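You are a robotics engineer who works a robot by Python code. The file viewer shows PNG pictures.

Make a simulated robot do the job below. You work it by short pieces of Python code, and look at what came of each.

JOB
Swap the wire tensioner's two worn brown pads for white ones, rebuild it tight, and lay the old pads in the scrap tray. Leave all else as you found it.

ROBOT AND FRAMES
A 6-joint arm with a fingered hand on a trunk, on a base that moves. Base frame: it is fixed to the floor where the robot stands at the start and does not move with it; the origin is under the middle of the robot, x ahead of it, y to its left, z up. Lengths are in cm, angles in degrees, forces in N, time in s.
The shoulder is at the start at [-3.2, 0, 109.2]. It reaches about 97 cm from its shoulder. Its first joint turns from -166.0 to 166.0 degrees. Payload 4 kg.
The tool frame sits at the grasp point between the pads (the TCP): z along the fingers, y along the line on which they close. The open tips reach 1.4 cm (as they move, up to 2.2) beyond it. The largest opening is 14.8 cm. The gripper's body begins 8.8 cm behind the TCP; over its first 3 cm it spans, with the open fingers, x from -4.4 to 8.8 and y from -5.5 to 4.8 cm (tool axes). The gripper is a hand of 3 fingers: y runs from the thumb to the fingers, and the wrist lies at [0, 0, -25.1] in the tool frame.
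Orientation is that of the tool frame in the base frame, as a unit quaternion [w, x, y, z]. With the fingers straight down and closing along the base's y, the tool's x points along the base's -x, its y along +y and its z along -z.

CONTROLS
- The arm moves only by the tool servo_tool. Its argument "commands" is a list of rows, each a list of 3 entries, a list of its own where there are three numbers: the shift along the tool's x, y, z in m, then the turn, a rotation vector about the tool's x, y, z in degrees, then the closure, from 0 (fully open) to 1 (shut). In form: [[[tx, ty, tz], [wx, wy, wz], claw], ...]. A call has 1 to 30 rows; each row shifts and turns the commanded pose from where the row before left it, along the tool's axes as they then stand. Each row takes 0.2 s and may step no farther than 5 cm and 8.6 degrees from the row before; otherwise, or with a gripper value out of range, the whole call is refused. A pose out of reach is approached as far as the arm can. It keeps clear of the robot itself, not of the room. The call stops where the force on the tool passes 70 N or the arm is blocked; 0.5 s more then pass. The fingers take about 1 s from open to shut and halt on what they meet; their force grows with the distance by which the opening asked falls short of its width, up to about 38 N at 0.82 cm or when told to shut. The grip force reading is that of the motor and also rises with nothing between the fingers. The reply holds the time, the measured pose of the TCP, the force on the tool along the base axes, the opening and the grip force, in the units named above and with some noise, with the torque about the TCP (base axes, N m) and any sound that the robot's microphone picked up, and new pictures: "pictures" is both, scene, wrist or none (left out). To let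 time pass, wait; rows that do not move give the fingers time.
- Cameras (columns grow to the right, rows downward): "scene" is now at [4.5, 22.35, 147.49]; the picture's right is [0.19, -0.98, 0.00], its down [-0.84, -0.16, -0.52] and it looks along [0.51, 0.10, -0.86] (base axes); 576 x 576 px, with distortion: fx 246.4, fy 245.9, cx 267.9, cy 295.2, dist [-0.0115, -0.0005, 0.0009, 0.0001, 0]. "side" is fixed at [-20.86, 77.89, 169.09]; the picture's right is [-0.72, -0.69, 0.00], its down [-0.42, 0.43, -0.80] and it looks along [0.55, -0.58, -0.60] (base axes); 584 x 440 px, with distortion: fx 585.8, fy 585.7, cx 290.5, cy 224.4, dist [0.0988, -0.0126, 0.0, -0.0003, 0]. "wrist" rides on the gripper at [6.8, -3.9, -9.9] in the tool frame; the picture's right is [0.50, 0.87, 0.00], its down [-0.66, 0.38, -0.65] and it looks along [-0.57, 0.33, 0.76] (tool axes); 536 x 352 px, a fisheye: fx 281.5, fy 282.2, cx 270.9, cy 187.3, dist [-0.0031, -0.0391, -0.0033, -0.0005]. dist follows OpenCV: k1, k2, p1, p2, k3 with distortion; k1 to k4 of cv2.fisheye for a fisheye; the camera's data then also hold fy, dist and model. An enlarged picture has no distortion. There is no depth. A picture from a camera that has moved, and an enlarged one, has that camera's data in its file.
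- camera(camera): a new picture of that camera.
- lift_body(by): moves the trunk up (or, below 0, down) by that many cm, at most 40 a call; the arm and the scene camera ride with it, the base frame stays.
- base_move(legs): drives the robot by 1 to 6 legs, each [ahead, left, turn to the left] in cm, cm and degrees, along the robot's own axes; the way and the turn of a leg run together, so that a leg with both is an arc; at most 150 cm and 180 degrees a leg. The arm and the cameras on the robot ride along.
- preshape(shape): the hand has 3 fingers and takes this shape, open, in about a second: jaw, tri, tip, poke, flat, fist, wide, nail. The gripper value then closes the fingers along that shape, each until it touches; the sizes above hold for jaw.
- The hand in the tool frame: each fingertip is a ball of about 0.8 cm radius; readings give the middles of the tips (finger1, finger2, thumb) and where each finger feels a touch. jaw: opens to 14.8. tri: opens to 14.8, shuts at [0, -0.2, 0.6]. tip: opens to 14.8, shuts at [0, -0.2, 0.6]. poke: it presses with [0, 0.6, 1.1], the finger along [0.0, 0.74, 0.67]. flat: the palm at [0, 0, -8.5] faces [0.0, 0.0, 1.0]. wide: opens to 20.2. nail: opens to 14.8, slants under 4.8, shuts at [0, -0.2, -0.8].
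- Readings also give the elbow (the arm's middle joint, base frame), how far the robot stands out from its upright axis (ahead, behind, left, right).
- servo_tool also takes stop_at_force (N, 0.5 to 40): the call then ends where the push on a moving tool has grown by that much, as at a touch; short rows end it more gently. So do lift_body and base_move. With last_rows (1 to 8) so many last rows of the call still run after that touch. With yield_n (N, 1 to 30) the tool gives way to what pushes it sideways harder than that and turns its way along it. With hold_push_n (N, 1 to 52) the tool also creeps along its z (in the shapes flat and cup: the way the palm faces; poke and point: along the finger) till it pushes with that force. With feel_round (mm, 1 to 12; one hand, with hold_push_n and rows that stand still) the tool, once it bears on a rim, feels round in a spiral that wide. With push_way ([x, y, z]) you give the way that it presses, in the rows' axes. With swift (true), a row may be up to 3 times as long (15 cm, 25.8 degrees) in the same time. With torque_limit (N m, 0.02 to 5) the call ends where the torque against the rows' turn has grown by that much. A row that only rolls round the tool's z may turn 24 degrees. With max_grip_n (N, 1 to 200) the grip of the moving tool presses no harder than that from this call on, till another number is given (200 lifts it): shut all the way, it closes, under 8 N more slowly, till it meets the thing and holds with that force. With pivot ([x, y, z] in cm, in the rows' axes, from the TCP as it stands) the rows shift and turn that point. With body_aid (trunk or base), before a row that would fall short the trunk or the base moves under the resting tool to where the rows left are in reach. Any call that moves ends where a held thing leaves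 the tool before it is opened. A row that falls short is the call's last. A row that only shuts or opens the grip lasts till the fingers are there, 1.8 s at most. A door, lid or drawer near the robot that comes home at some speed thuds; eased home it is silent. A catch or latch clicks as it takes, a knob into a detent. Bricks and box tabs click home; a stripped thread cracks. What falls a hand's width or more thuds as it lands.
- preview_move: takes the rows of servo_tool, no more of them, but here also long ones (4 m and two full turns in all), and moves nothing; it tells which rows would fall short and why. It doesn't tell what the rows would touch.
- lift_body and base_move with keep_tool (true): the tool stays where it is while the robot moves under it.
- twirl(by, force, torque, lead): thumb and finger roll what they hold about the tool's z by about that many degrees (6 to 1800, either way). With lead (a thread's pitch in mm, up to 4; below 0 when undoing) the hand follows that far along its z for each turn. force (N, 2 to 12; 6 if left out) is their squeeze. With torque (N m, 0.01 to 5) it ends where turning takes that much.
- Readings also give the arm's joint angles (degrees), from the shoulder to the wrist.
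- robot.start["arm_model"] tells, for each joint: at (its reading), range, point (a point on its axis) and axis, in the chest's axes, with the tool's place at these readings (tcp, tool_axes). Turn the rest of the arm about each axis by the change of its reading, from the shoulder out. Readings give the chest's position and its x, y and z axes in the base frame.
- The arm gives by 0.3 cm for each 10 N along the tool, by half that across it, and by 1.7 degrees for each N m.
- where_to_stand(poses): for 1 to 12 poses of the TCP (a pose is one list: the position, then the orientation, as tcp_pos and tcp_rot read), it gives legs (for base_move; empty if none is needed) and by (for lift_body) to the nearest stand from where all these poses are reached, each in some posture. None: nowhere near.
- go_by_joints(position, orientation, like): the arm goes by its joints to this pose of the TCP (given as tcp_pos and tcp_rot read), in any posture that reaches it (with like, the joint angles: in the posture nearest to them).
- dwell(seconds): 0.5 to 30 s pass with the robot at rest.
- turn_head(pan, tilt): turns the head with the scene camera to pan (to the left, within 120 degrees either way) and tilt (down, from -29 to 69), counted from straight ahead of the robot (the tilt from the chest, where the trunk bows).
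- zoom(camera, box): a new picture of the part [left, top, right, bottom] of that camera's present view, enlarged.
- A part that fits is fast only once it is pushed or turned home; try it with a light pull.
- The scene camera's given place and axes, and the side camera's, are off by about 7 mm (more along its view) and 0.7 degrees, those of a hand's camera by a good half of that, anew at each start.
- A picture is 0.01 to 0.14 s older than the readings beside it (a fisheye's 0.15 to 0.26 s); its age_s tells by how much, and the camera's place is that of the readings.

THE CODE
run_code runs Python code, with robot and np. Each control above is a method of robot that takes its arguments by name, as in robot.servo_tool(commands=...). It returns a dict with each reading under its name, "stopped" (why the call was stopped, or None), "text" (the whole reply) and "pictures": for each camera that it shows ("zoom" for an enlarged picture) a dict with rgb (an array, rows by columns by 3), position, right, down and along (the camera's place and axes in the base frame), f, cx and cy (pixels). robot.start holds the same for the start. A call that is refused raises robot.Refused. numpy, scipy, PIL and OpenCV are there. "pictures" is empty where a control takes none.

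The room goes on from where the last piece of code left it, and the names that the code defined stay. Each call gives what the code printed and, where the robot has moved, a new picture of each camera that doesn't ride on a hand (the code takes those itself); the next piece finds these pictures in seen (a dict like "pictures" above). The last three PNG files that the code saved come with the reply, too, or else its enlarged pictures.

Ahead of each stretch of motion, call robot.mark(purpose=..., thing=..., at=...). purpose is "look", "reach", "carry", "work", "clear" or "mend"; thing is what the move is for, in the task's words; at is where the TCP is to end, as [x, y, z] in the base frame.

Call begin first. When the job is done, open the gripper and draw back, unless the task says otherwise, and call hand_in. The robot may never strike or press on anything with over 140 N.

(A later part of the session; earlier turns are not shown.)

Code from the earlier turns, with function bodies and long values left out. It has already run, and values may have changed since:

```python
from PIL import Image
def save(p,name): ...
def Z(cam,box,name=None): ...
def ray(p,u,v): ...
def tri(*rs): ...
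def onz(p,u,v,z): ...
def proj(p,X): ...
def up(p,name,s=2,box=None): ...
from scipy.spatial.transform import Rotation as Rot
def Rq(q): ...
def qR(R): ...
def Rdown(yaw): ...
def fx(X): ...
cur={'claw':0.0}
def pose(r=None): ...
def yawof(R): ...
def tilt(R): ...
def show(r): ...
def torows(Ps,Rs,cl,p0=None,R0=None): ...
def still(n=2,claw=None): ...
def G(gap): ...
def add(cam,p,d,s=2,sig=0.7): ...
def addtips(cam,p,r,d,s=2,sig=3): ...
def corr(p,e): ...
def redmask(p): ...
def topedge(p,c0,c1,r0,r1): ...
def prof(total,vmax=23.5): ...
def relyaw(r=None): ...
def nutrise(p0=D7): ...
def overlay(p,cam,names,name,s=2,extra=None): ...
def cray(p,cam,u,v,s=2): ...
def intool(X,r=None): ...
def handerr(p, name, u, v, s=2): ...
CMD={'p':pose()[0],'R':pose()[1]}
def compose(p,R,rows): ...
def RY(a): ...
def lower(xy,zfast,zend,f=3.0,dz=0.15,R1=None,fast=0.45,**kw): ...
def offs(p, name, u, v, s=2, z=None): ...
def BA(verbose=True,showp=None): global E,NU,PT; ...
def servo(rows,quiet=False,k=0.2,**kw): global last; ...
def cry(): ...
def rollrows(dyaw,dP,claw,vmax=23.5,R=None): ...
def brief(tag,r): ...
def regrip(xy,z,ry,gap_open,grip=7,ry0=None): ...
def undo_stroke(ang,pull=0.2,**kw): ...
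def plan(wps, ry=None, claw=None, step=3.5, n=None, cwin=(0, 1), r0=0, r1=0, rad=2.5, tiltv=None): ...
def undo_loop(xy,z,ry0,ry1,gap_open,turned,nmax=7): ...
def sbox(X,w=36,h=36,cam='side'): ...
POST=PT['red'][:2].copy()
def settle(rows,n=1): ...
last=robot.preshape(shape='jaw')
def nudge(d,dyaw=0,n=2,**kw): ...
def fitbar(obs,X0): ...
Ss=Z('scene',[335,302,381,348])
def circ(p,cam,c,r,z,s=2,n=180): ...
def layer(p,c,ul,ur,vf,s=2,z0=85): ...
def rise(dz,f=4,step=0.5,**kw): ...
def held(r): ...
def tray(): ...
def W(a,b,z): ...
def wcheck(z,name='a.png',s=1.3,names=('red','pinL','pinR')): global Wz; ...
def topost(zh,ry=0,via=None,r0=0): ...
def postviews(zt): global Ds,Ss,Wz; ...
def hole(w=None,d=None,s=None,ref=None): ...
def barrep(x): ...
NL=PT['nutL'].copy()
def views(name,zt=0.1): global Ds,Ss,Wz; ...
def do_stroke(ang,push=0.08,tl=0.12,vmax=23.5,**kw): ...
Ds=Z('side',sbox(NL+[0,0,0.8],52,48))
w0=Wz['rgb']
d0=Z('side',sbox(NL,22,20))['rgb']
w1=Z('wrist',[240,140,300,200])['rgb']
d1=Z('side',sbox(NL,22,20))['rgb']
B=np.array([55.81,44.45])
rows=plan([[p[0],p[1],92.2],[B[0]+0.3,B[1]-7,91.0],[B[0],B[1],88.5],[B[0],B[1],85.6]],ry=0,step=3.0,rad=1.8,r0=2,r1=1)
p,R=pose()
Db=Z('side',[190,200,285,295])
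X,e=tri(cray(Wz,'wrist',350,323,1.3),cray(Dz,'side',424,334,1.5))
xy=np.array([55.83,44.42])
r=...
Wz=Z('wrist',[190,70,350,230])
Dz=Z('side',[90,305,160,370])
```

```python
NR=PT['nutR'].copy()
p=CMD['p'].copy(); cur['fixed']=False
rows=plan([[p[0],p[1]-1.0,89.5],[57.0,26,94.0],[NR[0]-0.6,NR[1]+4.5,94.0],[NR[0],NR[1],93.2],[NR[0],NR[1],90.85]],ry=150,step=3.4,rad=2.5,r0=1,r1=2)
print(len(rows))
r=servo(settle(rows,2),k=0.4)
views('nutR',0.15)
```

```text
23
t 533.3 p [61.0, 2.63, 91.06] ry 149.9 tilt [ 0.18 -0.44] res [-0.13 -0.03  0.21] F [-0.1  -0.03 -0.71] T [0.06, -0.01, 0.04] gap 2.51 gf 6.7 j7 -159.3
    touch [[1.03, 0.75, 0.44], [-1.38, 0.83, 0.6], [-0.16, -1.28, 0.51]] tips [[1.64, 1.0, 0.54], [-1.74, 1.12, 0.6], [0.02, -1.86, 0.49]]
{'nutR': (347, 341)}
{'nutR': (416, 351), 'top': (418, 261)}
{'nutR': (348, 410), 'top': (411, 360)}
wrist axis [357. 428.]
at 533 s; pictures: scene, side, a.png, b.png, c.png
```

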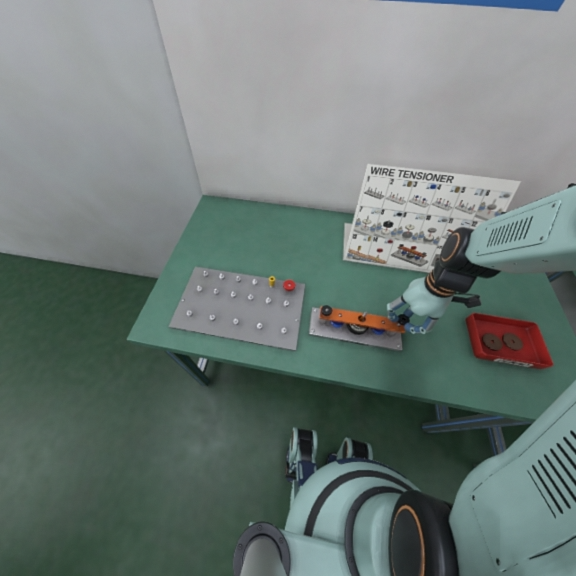

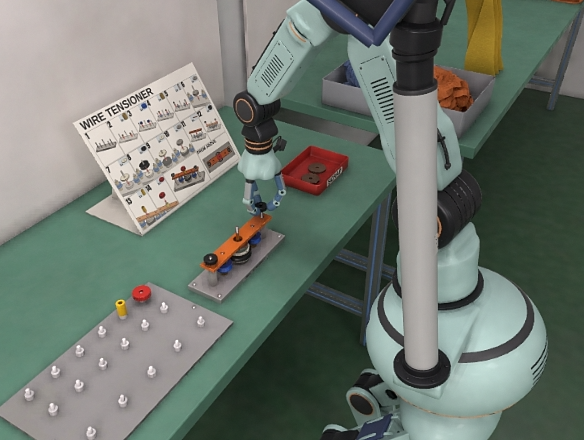

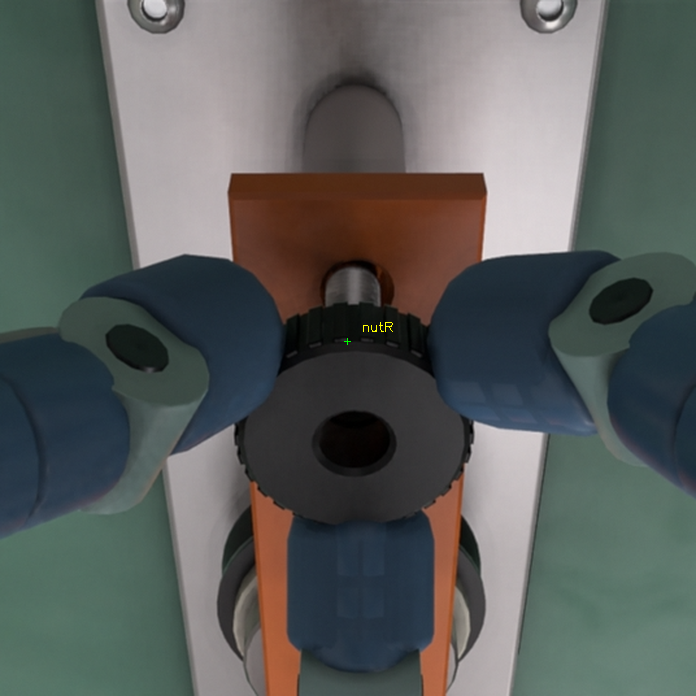

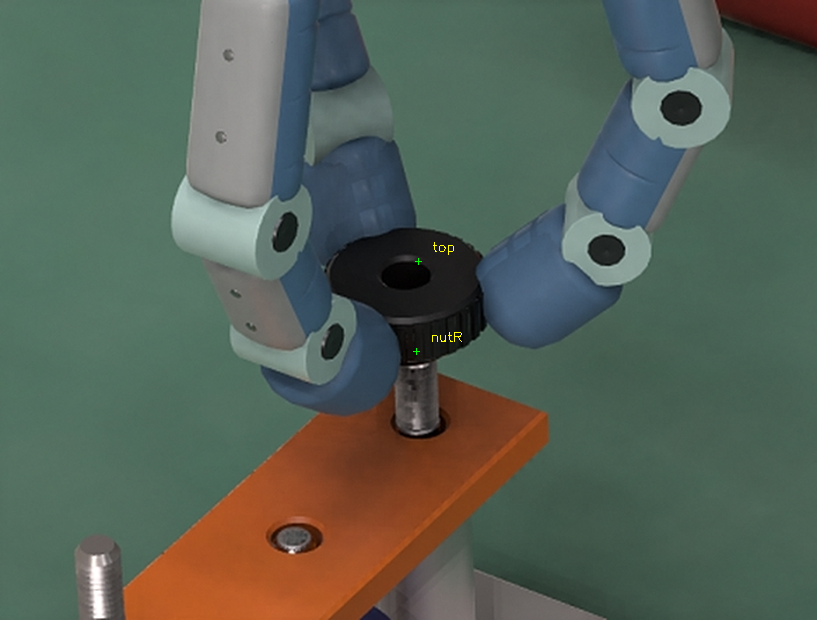

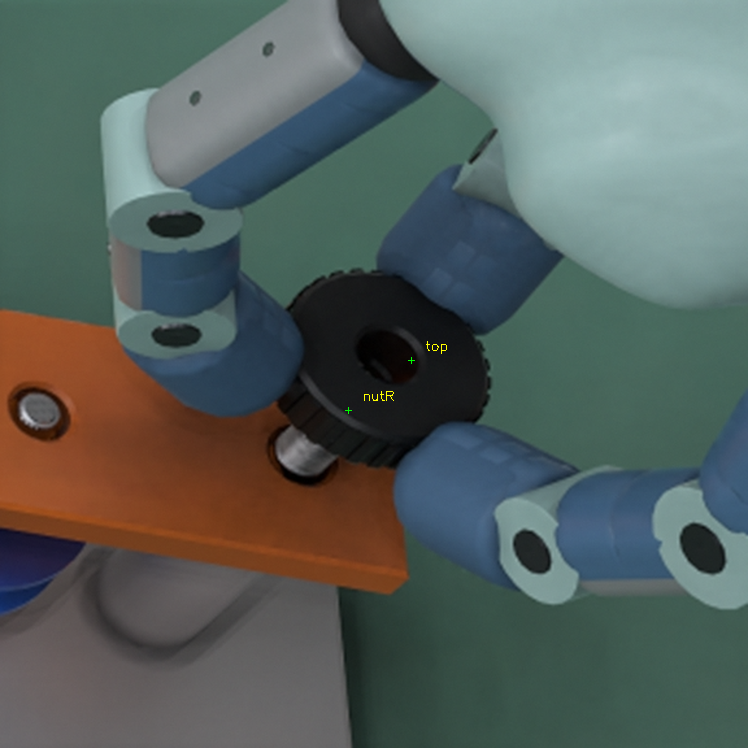

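```python
off=hole(w=(354,443),d=(406,272),s=(391,356),ref=NR)
X,e=tri(cray(Ds,'side',418,421,1.4),cray(Ss,'scene',302,455,1.3)); print('post foot',X.round(2),e)
for cam,p,uv,s in (('side',Ds,(418,421),1.4),('scene',Ss,(302,455),1.3),('wrist',Wz,(353,287),1.3)):
    o,d=cray(p,cam,*uv,s); print(cam,(o+d*(87.25-o[2])/d[2]).round(2))
for z in (90.7,90.8,90.9):
  for cam,p,uv,s in (('side',Ds,(406,272),1.4),('scene',Ss,(391,356),1.3),('wrist',Wz,(354,443),1.3)):
    o,d=cray(p,cam,*uv,s); print(cam,(o+d*(z-o[2])/d[2]).round(2),end=' ')
  print()
```

```text
fixed cams [61.07  2.86 90.76] [0.01 0.01] off [-0.06  0.2 ]
all [60.99  2.91 90.84] [0.03 0.02 0.01] off [-0.14  0.25] in tool [-0.27  0.09  0.22]
tcp off [-0.13 -0.03] cmd off [-0.05 -0.01]
post foot [61.1   2.68 87.32] [0.014945301715580638, 0.014945301715600334]
side [61.19  2.62 87.25]
scene [61.13  2.65 87.25]
wrist [61.03  2.72 87.25]
side [61.14  2.81 90.7 ] scene [61.1   2.84 90.7 ] wrist [60.96  3.01 90.7 ] 
side [61.04  2.91 90.8 ] scene [61.03  2.88 90.8 ] wrist [60.97  2.94 90.8 ] 
side [60.93  3.   90.9 ] scene [60.96  2.91 90.9 ] wrist [60.99  2.86 90.9 ]
at 533 s; pictures: none, as the robot has not moved
```

```python
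cur['fixed']=True
xy=CMD['p'][:2]+np.array([0.06,-0.18]); print(xy)
r=lower(xy,90.55,89.1,f=2.8,dz=0.13,fast=0.2)
r=servo(still(2))
views('nutR',0.15)
```

```text
[61.1398444   2.46746146]
t 536.5 p [61.05, 2.46, 89.44] ry 150.1 tilt [-0.14  0.18] res [-0.09 -0.01  0.  ] F [-0.1  0.   1.1] T [0.01, 0.0, -0.01] gap 2.51 gf 6.3 j7 -160.7
    touch [[1.12, 0.68, 0.52], [-1.34, 0.82, 0.47], [-0.09, -1.39, 0.58]] tips [[1.64, 1.0, 0.54], [-1.73, 1.13, 0.5], [-0.05, -1.91, 0.67]]
    STOP stopped in row 13: the force on the tool changed by as much as was ask
t 536.9 p [61.05, 2.46, 89.44] ry 150.1 tilt [-0.14  0.18] res [-0.09 -0.01  0.  ] F [-0.1   0.49  0.36] T [-0.01, 0.0, 0.02] gap 2.53 gf 6.0 j7 -160.7
    touch [[1.15, 0.7, 0.4], [-1.3, 0.8, 0.55], [-0.08, -1.26, 0.64]] tips [[1.64, 1.0, 0.54], [-1.73, 1.13, 0.5], [-0.05, -1.91, 0.67]]
{'nutR': (356, 410)}
{'nutR': (416, 351), 'top': (426, 330)}
{'nutR': (348, 410), 'top': (373, 408)}
wrist axis [366. 418.]
at 537 s; pictures: scene, side, a.png, b.png, c.png
```

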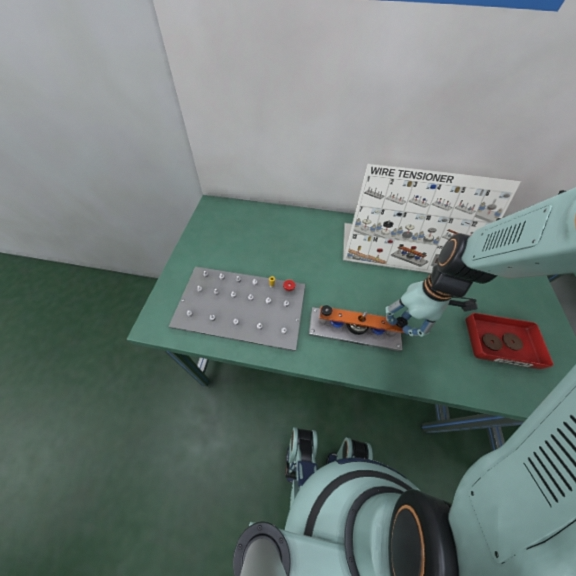

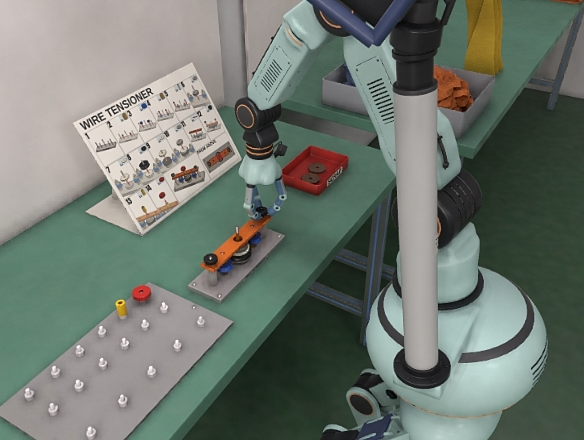

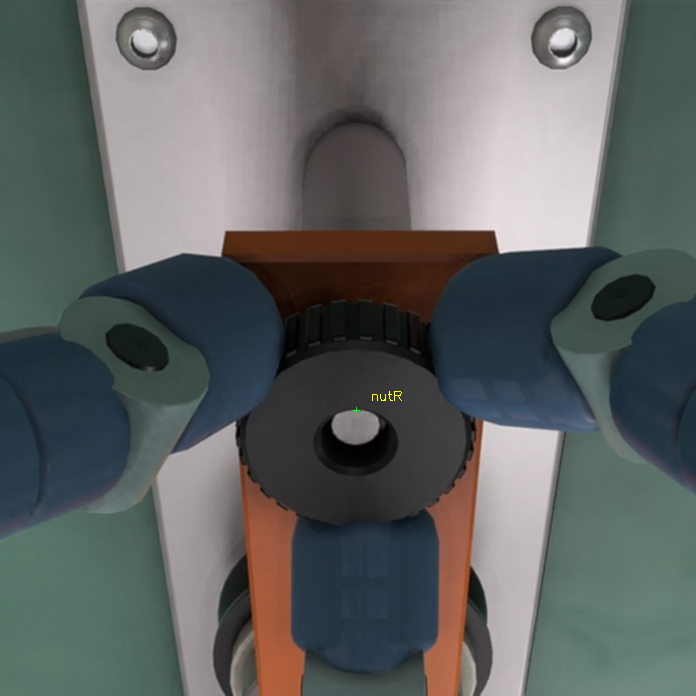

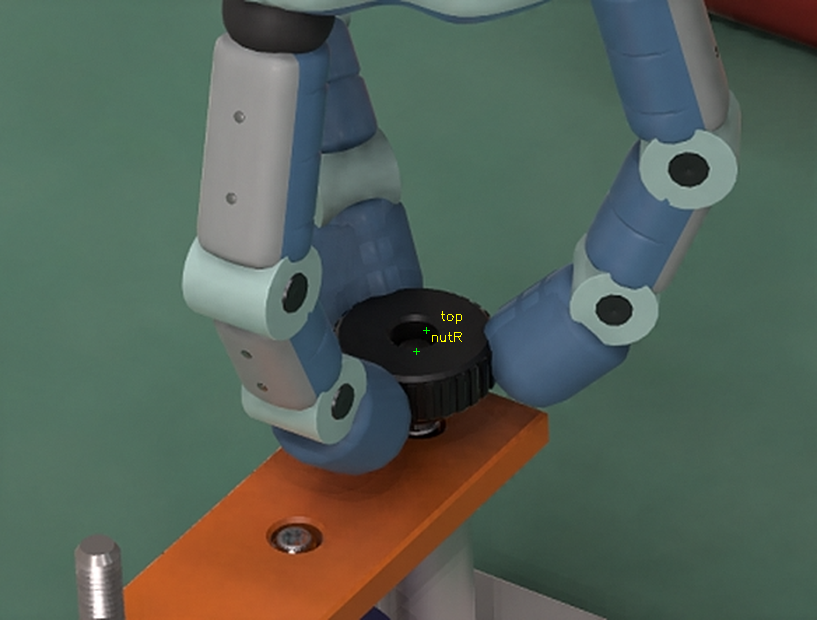

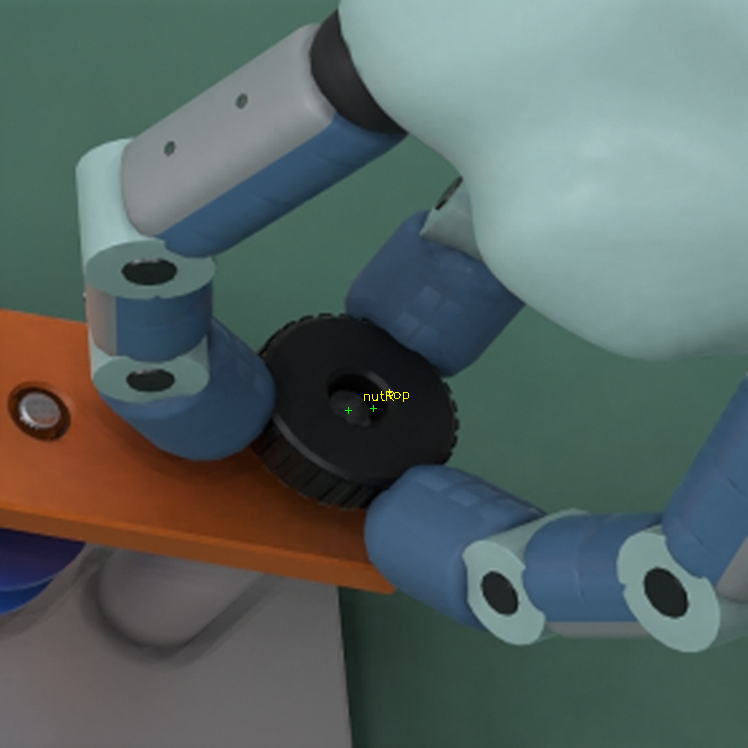

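```python
robot.mark(purpose='work',thing='right black nut',at=[61.1,2.66,88.9])
def axis_stroke(axis,ang,push=0.08,tl=0.12,vmax=23.5,keep=0.7):
    w=prof(ang,vmax); p0,R0=CMD['p'].copy(),CMD['R']; off=np.r_[p0[:2]-axis,0]; th=np.cumsum(w); Ps=[];Rs=[]
    for i,t in enumerate(th):
        Q=Rot.from_euler('z',-t,degrees=True)
        Ps.append(np.r_[axis,p0[2]-0.125*t/360-push*min(1,(i+1)/2)]+Q.apply(off)*(1-(1-keep)*t/ang)); Rs.append(Q*R0)
    rows=torows(Ps,Rs,[1.0]*len(Ps),p0,R0)
    for r_ in rows: r_[1][0]=r_[1][1]=0.0
    r=servo(rows+still(2),quiet=True,torque_limit=tl); brief('turn',r); return r
xyR=np.array([61.12,2.63])
try:
    r=axis_stroke(xyR,305,push=0.08)
except robot.Refused as e: print(e)
print(last['fingertips'],last.get('touch'))
views('nutR',0.15)
```

```text
turn t 540.4 p [61.21, 2.54, 89.26] res [-0.01 -0.04  0.01] ry -155 F [0.28, -0.43, 2.92] T [-0.01, 0.01, 0.03] gap 2.55 gf 7.0 
[[1.52, 0.89, 0.51], [-1.68, 1.18, 0.5], [-0.05, -1.91, 0.67]] [[1.09, 0.67, 0.42], [-1.38, 0.73, 0.57], [-0.13, -1.35, 0.62]]
{'nutR': (343, 417)}
{'nutR': (416, 351), 'top': (417, 336)}
{'nutR': (349, 410), 'top': (364, 402)}
wrist axis [349. 420.]
at 540 s; pictures: scene, side, a.png, b.png, c.png
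```

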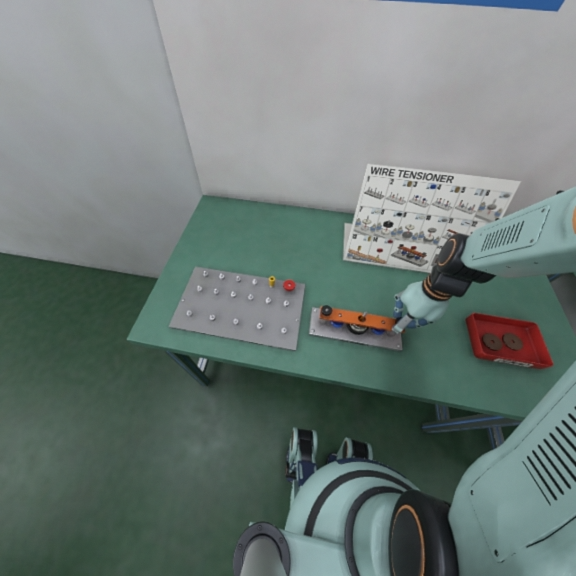

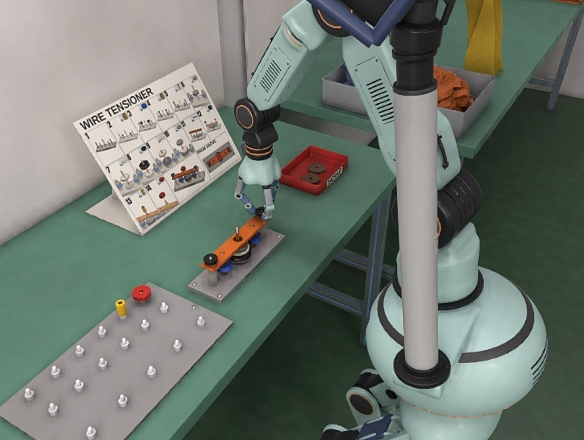

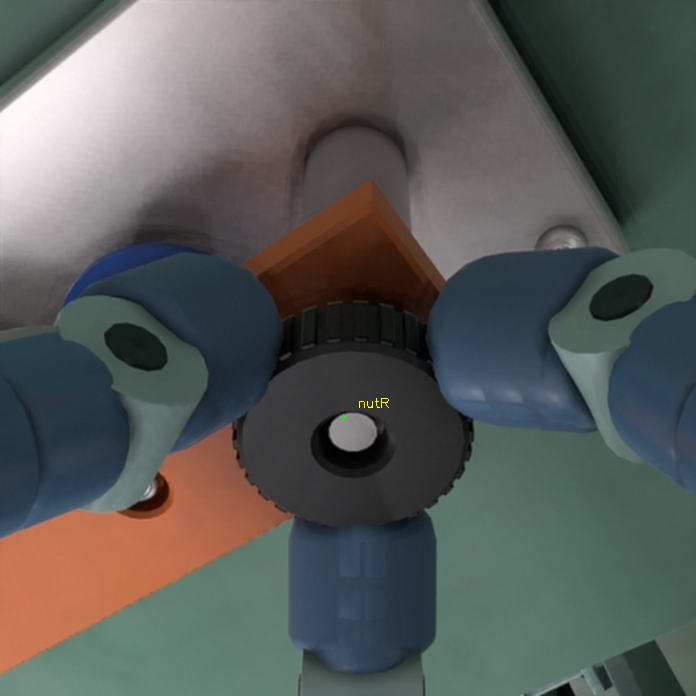

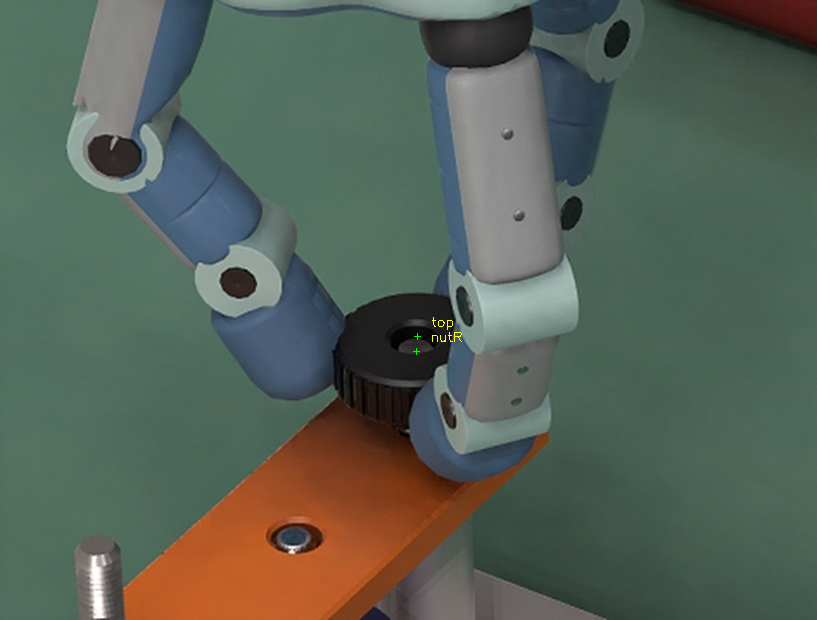

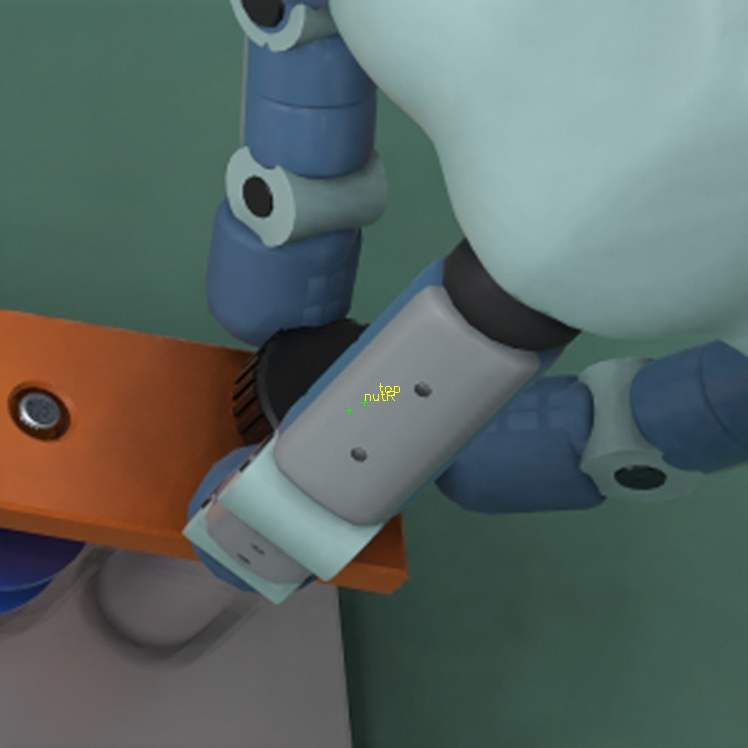

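```python
xyR=np.array([61.12,2.65]); z=89.38
pics=[]
for k in range(3):
    r=regrip(xyR,z,152,3.6)
    if not(held(r) and 2.2<r['finger_gap']<2.9): print('bad grip'); break
    res0=r['res'][2]
    r=do_stroke(309,push=0.02,tl=0.1)
    pics.append(Z('wrist',[240,140,300,200])['rgb'])
    z-=0.107
    if r['stopped']: break
    CMD['p'][2]+=0.3*(res0+r['res'][2])
Image.fromarray(np.hstack(pics)).save('a.png')
Ds=Z('side',sbox(NR+[0,0,0.8],52,48)); overlay(Ds,'side',['nutR'],'b.png',1.4)
```

```text
grip t 545.8 p [61.07, 2.65, 89.31] res [-0.05  0.   -0.07] ry 152 F [0.86, 0.09, 0.21] T [-0.01, 0.01, 0.01] gap 2.52 gf 5.1 
turn t 549.3 p [61.11, 2.75, 89.24] res [-0.01  0.1  -0.01] ry -157 F [0.29, -0.34, 0.57] T [-0.01, 0.04, 0.02] gap 2.45 gf 7.0 
grip t 554.7 p [61.12, 2.61, 89.12] res [ 0.   -0.04 -0.15] ry 152 F [0.58, -0.74, -0.1] T [-0.06, -0.06, 0.03] gap 2.6 gf 4.7 
turn t 558.4 p [61.22, 2.73, 89.13] res [ 0.1   0.08 -0.02] ry -157 F [0.46, 0.03, 0.21] T [-0.05, -0.01, -0.02] gap 2.42 gf 5.3 
grip t 563.8 p [61.04, 2.59, 89.12] res [-0.08 -0.06 -0.05] ry 152 F [-0.18, 0.27, -0.24] T [-0.02, 0.02, 0.0] gap 2.35 gf 7.3 
turn t 567.4 p [61.03, 2.67, 89.01] res [-0.09  0.02 -0.03] ry -157 F [0.13, -0.38, 0.09] T [0.0, 0.03, 0.03] gap 2.38 gf 7.3 
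{'nutR': (416, 351)}
at 567 s; pictures: scene, side, a.png, b.png
```

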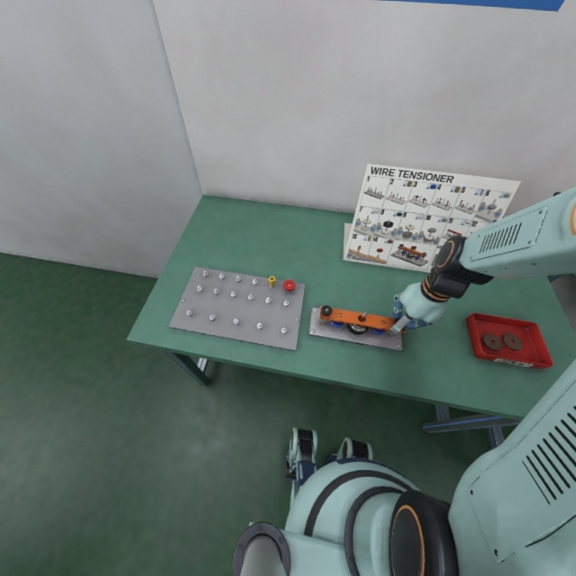

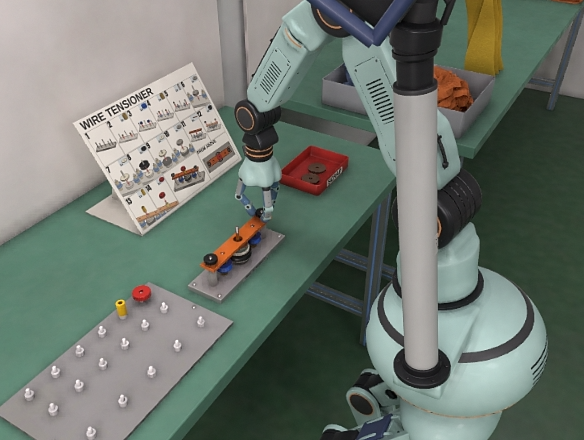

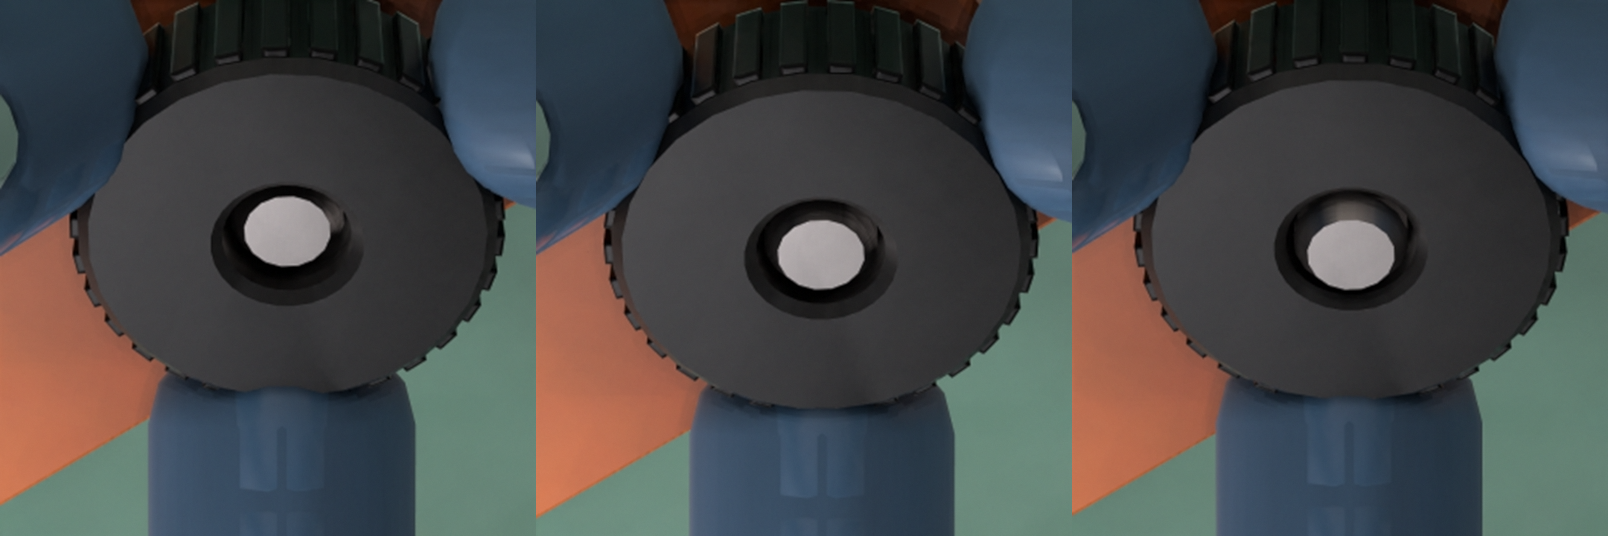

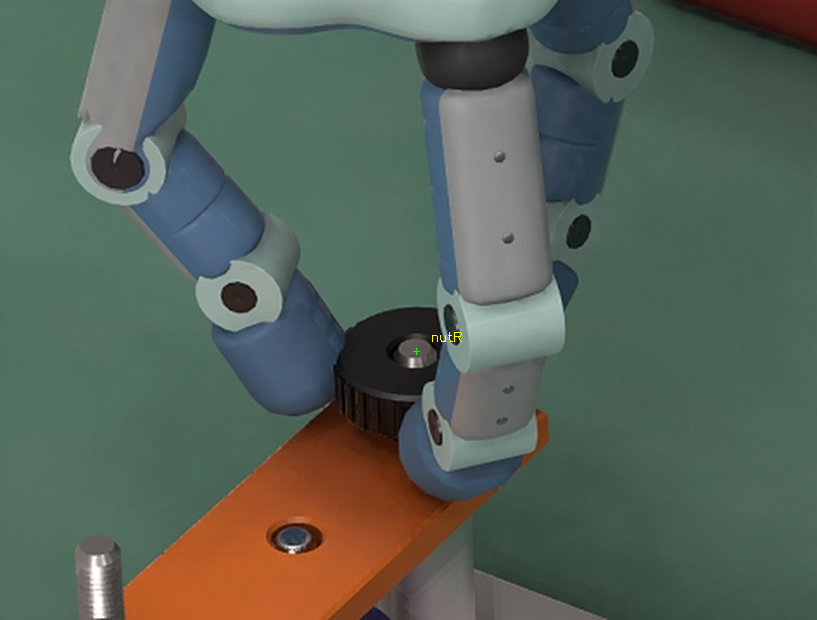

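```python
def last_stroke(angs,tl=0.1):
    rows=[[[0,0,0.125*a/360/100],[0,0,float(a)],1.0] for a in angs]
    r=servo(rows+still(2),quiet=True,torque_limit=tl); brief('turn',r); return r
r=regrip(xyR,88.97,152,3.6)
if held(r):
    r=last_stroke([8,17]+[22]*7+[18,14]+[9]*11,0.1)
w0=Z('wrist',[240,140,300,200])['rgb']; Image.fromarray(w0).save('a.png')
print(r['fingertips'],r.get('touch'),r['joint angles'])
```

```text
grip t 572.8 p [61.15, 2.7, 89.06] res [0.03 0.05 0.09] ry 152 F [1.08, -0.57, 0.1] T [-0.01, -0.02, 0.0] gap 2.22 gf 5.0 
turn t 577.2 p [61.0, 2.75, 88.91] res [-0.12  0.1   0.04] ry -123 F [0.8, -0.1, 0.3] T [-0.02, -0.01, 0.14] gap 2.33 gf 7.1 stopped in row 19: the torque grew by the amount asked; the 
[[1.79, 0.85, 0.56], [-1.64, 1.09, 0.52], [-0.06, -1.93, 0.63]] [[1.24, 0.61, 0.55], [-1.25, 0.7, 0.64], [-0.14, -1.43, 0.63]] [8.4, 17.5, 0.0, 120.8, 2.7, 32.8, 112.1]
at 577 s; pictures: scene, side, a.png
```

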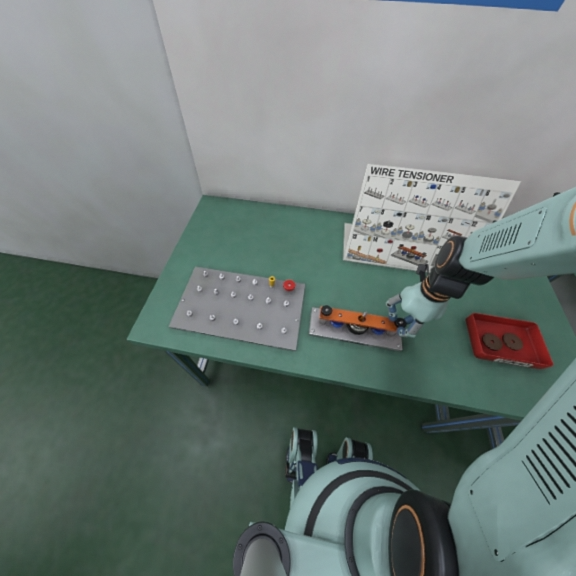

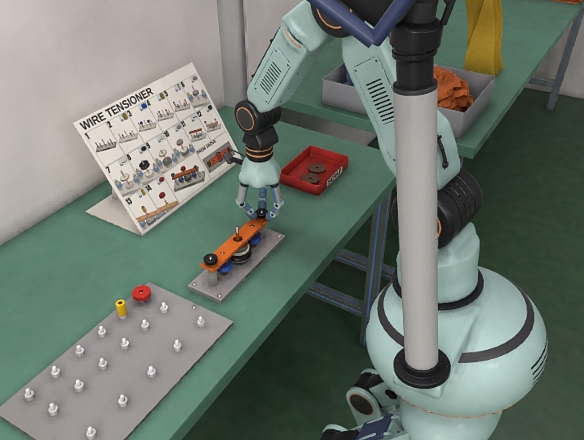

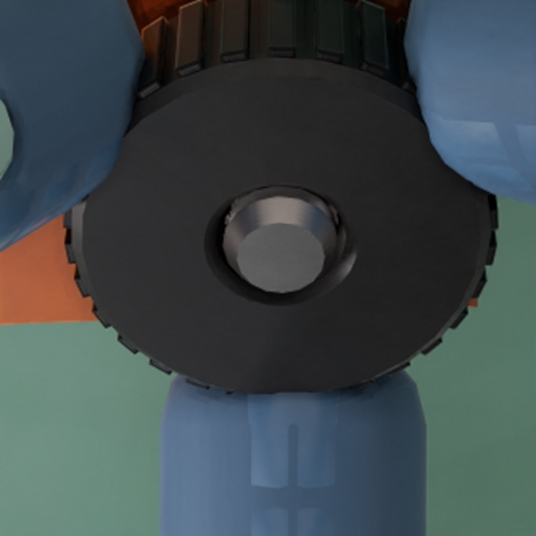

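```python
r=servo([[[0,0,0],[0,0,1.6],1.0]]*3+still(1),quiet=True,torque_limit=0.06); brief('snug',r)
w1=Z('wrist',[240,140,300,200])['rgb']; Image.fromarray(np.hstack([w0,w1])).save('c.png')
robot.mark(purpose='clear',thing='right black nut',at=[61.1,2.7,92.5])
r=servo(still(2,G(3.7)),quiet=True); print('touch' in r, r['finger_gap'], r['contact_force'])
cur['fixed']=False
p=CMD['p'].copy(); B=np.array([62.83,40.26])
robot.mark(purpose='reach',thing='yellow sleeve',at=[B[0],B[1],84.65])
rows=plan([[p[0],p[1],93.8],[62.0,22,93.6],[B[0],B[1]-1.5,90.5],[B[0],B[1],88.8],[B[0],B[1],86.8]],ry=-120,claw=G(3.0),cwin=(0.4,0.8),step=3.5,rad=2.0,r0=2,r1=1)
print(len(rows))
r=servo(settle(rows,2),k=0.4)
Wz=Z('wrist',[190,70,350,230]); overlay(Wz,'wrist',['B2','B3','A2'],'a.png',1.3)
p,R=pose(); print((proj(corr(Wz,E['wrist']),p+R.apply([0,0,p[2]-84.8]))*1.3).round())
Dz=Z('side',sbox(np.r_[B,84.8],60,55)); overlay(Dz,'side',['B2','B3','A2','A1'],'b.png',1.5)
```

```text
snug t 578.1 p [60.99, 2.75, 88.91] res [-0.13  0.1   0.04] ry -127 F [-0.1, -0.9, 0.1] T [-0.02, -0.04, 0.15] gap 2.32 gf 6.7 
False 3.56 [0.2, -0.3, -0.8]
20
t 583.8 p [62.67, 40.31, 86.96] ry -119.9 tilt [-0.34  0.05] res [-0.16  0.05  0.16] F [-0.33 -0.17  0.22] T [0.03, -0.02, -0.01] gap 2.88 gf 0.0 j7 154.3
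{'B2': (360, 564), 'B3': (54, 563), 'A2': (361, 273)}
[353. 350.]
{'B2': (728, 551), 'A2': (461, 416), 'A1': (691, 219)}
at 584 s; pictures: scene, side, c.png, a.png, b.png
```

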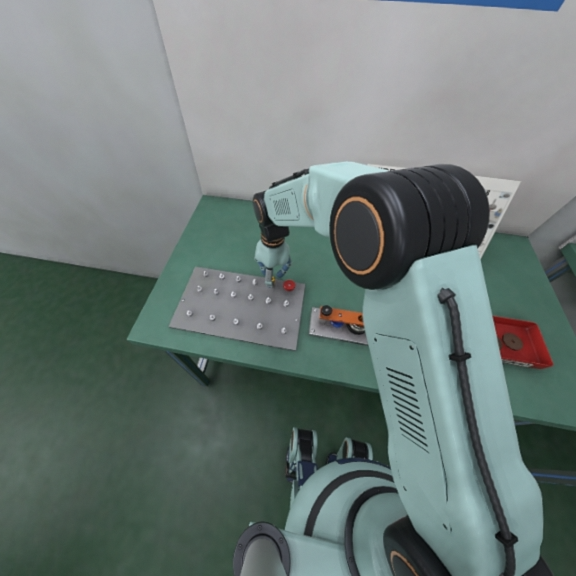

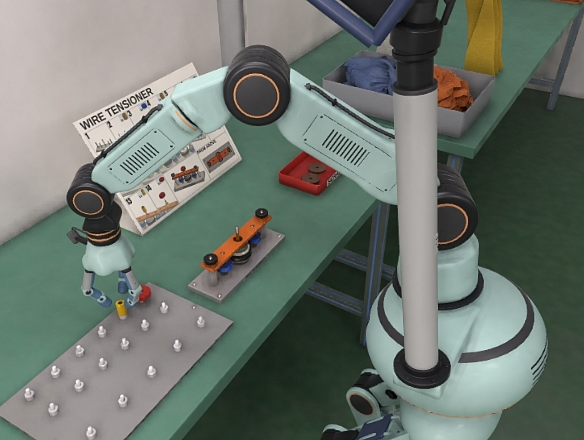

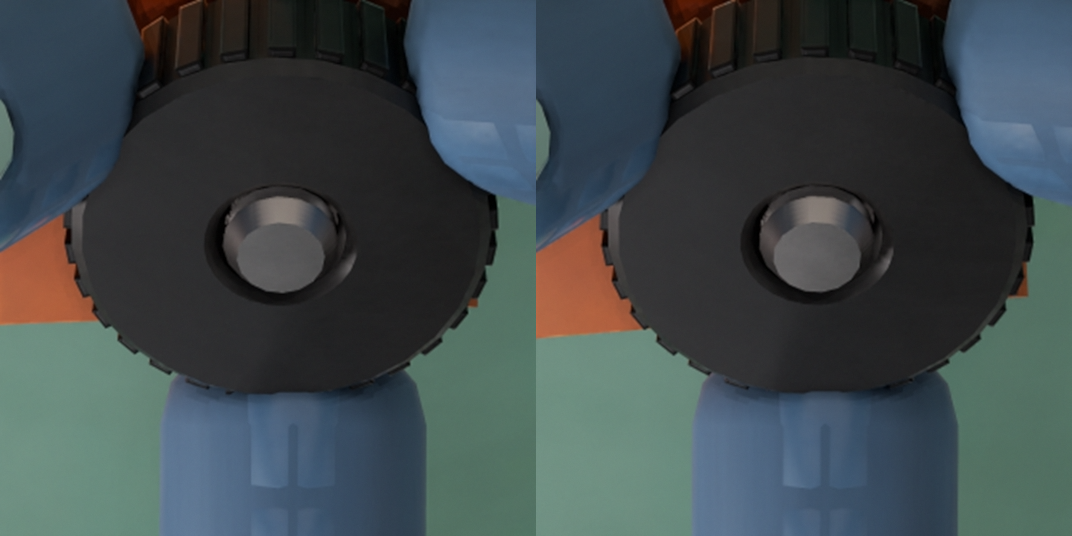

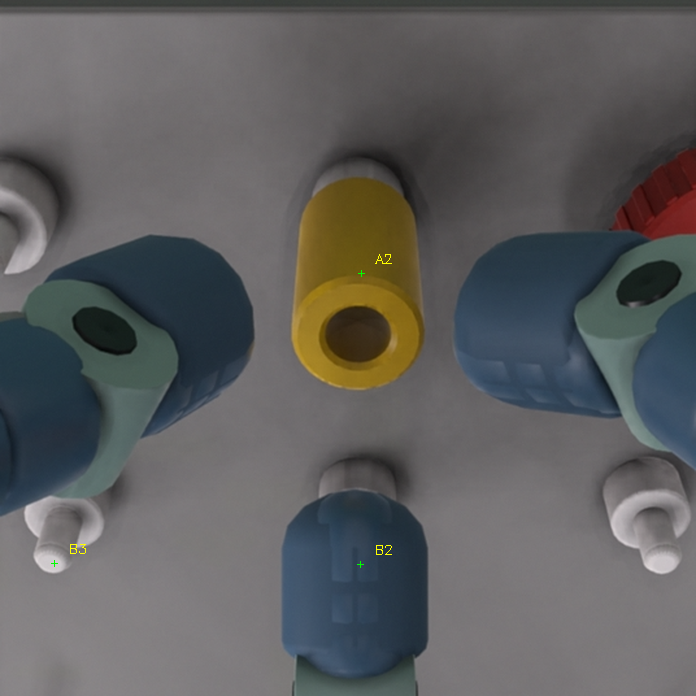

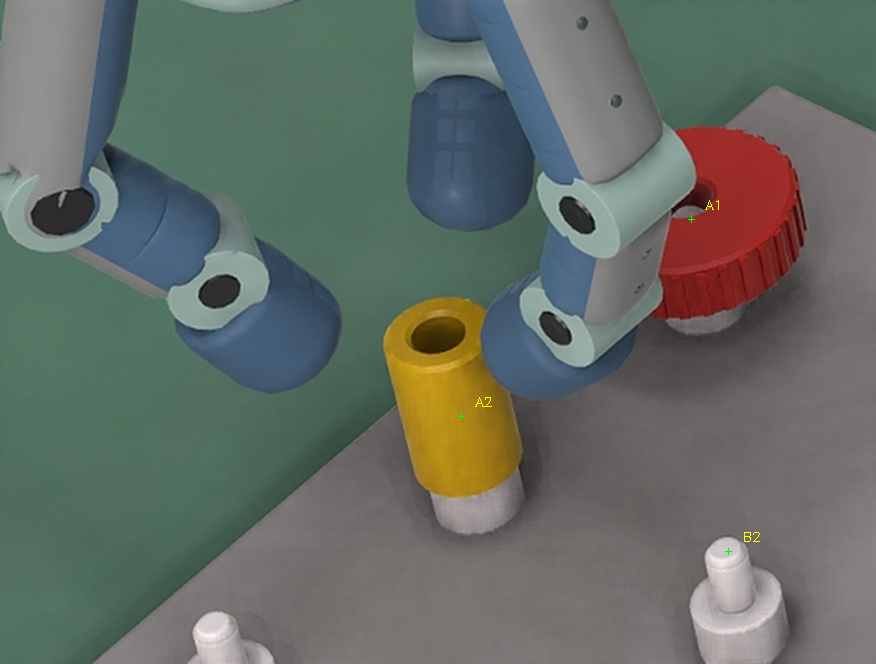

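```python
X,e=tri(cray(Wz,'wrist',358,334,1.3),cray(Dz,'side',438,334,1.5)); print(X.round(2),e,intool(X))
for z in (84.75,84.85):
    o,d=cray(Dz,'side',438,334,1.5); print(z,offs(Wz,'A2',358,334,1.3,z),(o+d*(z-o[2])/d[2]).round(2))
print(CMD['p'], pose()[0])
```

```text
[62.96 40.29 84.89] [0.02527172469867661, 0.0252717246986546] [ 0.3  -0.07  2.07]
84.75 [ 0.229 -0.014] [63.1  40.21 84.75]
84.85 [0.29 0.  ] [63.   40.25 84.85]
[62.766 40.28  86.864] [62.67 40.31 86.96]
at 584 s; pictures: none, as the robot has not moved
```

```python
xy=np.array([62.98,40.26])
r=lower(xy,85.3,84.65,f=3.0,dz=0.33,fast=0.55,quiet=True); brief('down',r)
if not r['stopped']:
    r=servo(still(3,1.0),max_grip_n=7); cur['fixed']=True
    if held(r) and 1.1<r['finger_gap']<1.9:
        robot.mark(purpose='carry',thing='yellow sleeve',at=[59.0,12.14,88.85])
        r=rise(1.9,f=4)
Wz=Z('wrist',[190,70,350,230]); up(Wz,'a.png',1.3)
Dz=Z('side',sbox(np.r_[B,85.3],60,55)); up(Dz,'b.png',1.5)
```

```text
down t 585.1 p [62.92, 40.23, 84.88] res [-0.06 -0.03  0.23] ry -120 F [-0.2, -1.3, 0.5] T [-0.01, 0.0, 0.02] gap 2.88 gf 0.1 
t 586.5 p [62.93, 40.24, 84.83] ry -119.9 tilt [0.03 0.23] res [-0.04 -0.01  0.13] F [-0.08  0.03  0.13] T [0.02, 0.0, 0.01] gap 1.22 gf 7.0 j7 154.4
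    touch [[0.65, 0.41, 0.6], [-0.87, 0.44, 0.67], [-0.14, -0.81, 0.51]] tips [[1.21, 0.65, 0.59], [-1.34, 0.64, 0.61], [-0.04, -1.34, 0.57]]
t 587.9 p [62.9, 40.3, 86.61] ry -120.1 tilt [0.05 0.34] res [-0.06  0.05 -0.01] F [ 0.2  0.4 -1. ] T [-0.03, -0.04, -0.04] gap 1.23 gf 6.9 j7 154.3
    touch [[0.71, 0.41, 0.52], [-0.92, 0.37, 0.59], [-0.09, -0.7, 0.59]] tips [[1.21, 0.65, 0.59], [-1.3, 0.77, 0.56], [-0.04, -1.34, 0.57]]
at 588 s; pictures: scene, side, a.png, b.png
```

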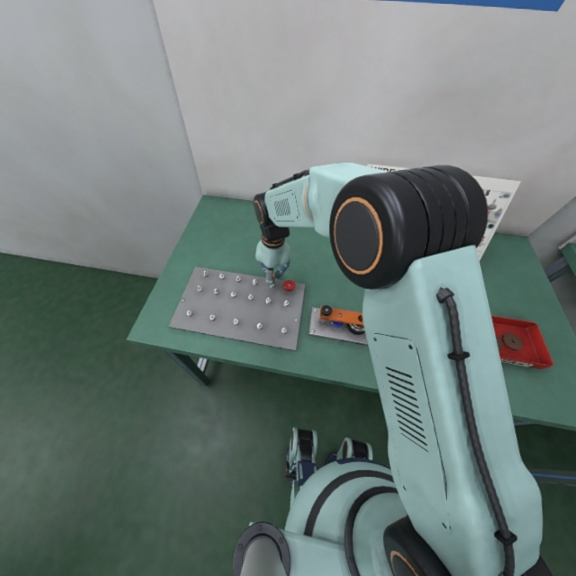

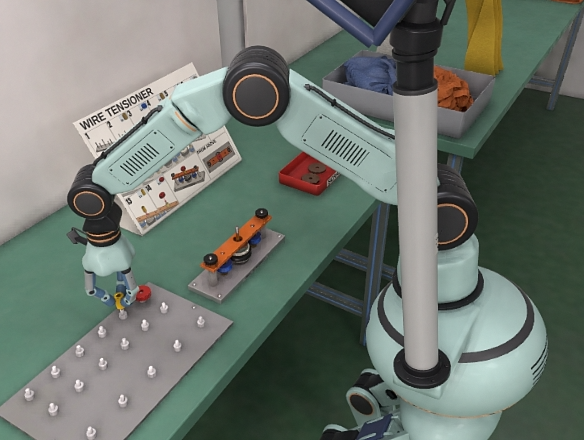

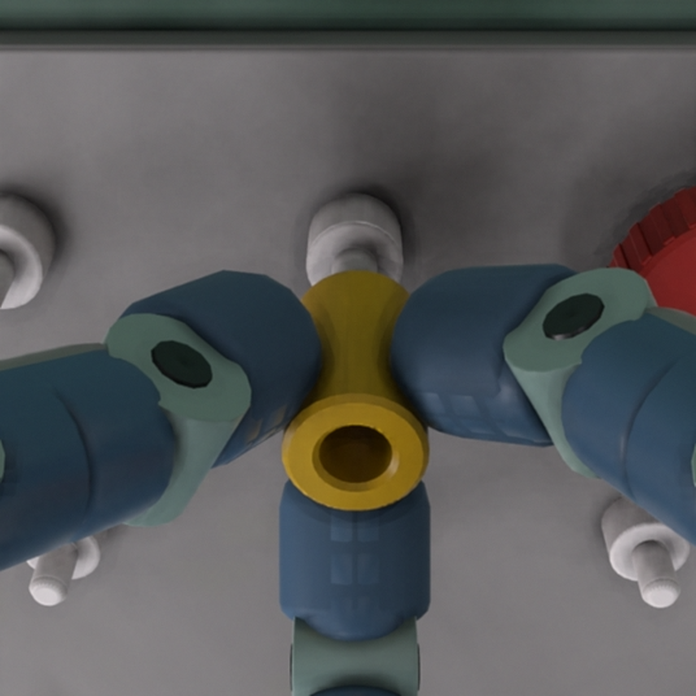

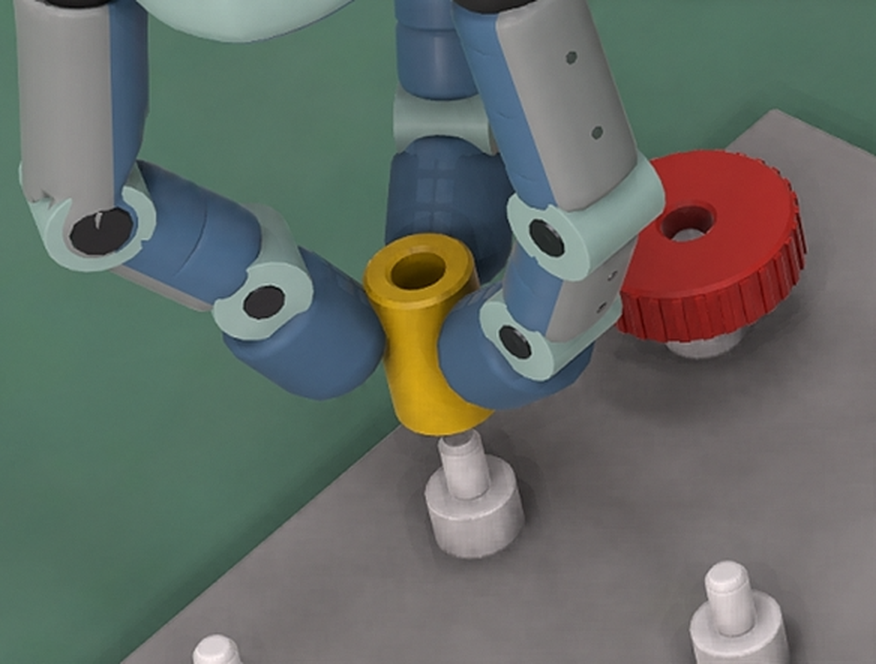

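```python
p=CMD['p'].copy(); cur['fixed']=False
rows=plan([[p[0],p[1]-0.5,90.0],[60.5,22,96.0],[POST[0],POST[1],96.2],[POST[0],POST[1],94.15]],ry=0,step=3.2,rad=2.5,r0=1,r1=2)
print(len(rows))
r=servo(settle(rows,2),k=0.4)
Wz=Z('wrist',[190,70,350,230]); overlay(Wz,'wrist',['red'],'a.png',1.3)
p,R=pose(); ex={'top':p+R.apply([0,0,-0.05]),'bot':p+R.apply([0,0,2.95])}
Ds=Z('side',sbox(POST+[0,0,1.3],52,48)); overlay(Ds,'side',['red'],'b.png',1.4,ex)
Ss=Z('scene',sbox(POST+[0,0,1.3],44,44,'scene')); overlay(Ss,'scene',['red'],'c.png',1.3,ex)
```

```text
20
t 592.4 p [58.98, 12.19, 94.24] ry -0.0 tilt [0.07 0.09] res [-0.03  0.05  0.09] F [ 0.08 -0.23  0.05] T [0.04, -0.01, -0.01] gap 1.23 gf 7.3 j7 6.4
    touch [[0.74, 0.36, 0.54], [-0.9, 0.35, 0.64], [-0.1, -0.73, 0.6]] tips [[1.21, 0.65, 0.59], [-1.25, 0.67, 0.61], [-0.04, -1.34, 0.57]]
{'red': (349, 302)}
Traceback (most recent call last):
  File "code133", line 7, in <module>
    Ds=Z('side',sbox(POST+[0,0,1.3],52,48)); overlay(Ds,'side',['red'],'b.png',1.4,ex)
                     ~~~~^~~~~~~~~~
ValueError: operands could not be broadcast together with shapes (2,) (3,)
at 592 s; pictures: scene, side, a.png
```

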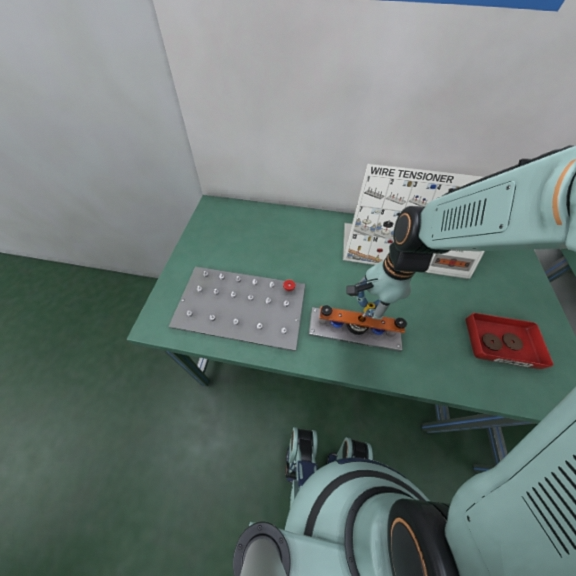

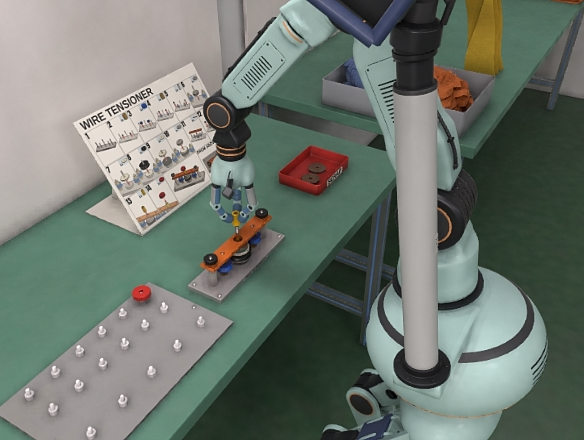

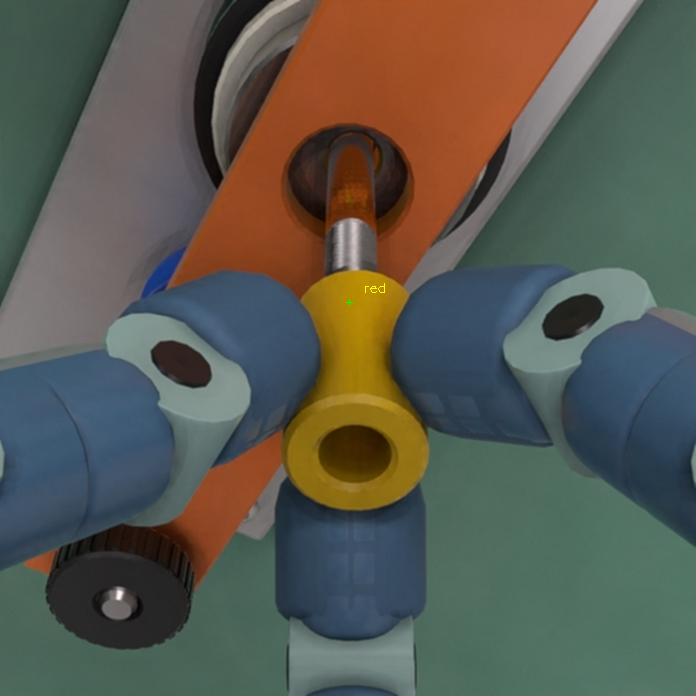

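```python
PC=PT['red'].copy()
Ds=Z('side',sbox(PC+[0,0,1.3],44,42)); overlay(Ds,'side',['red'],'b.png',1.4,ex)
Ss=Z('scene',sbox(PC+[0,0,1.3],40,40,'scene')); overlay(Ss,'scene',['red'],'c.png',1.3,ex)
```

```text
{'red': (420, 389), 'top': (405, 201), 'bot': (416, 363)}
{'red': (356, 420), 'top': (440, 297), 'bot': (364, 402)}
at 592 s; pictures: b.png, c.png
```

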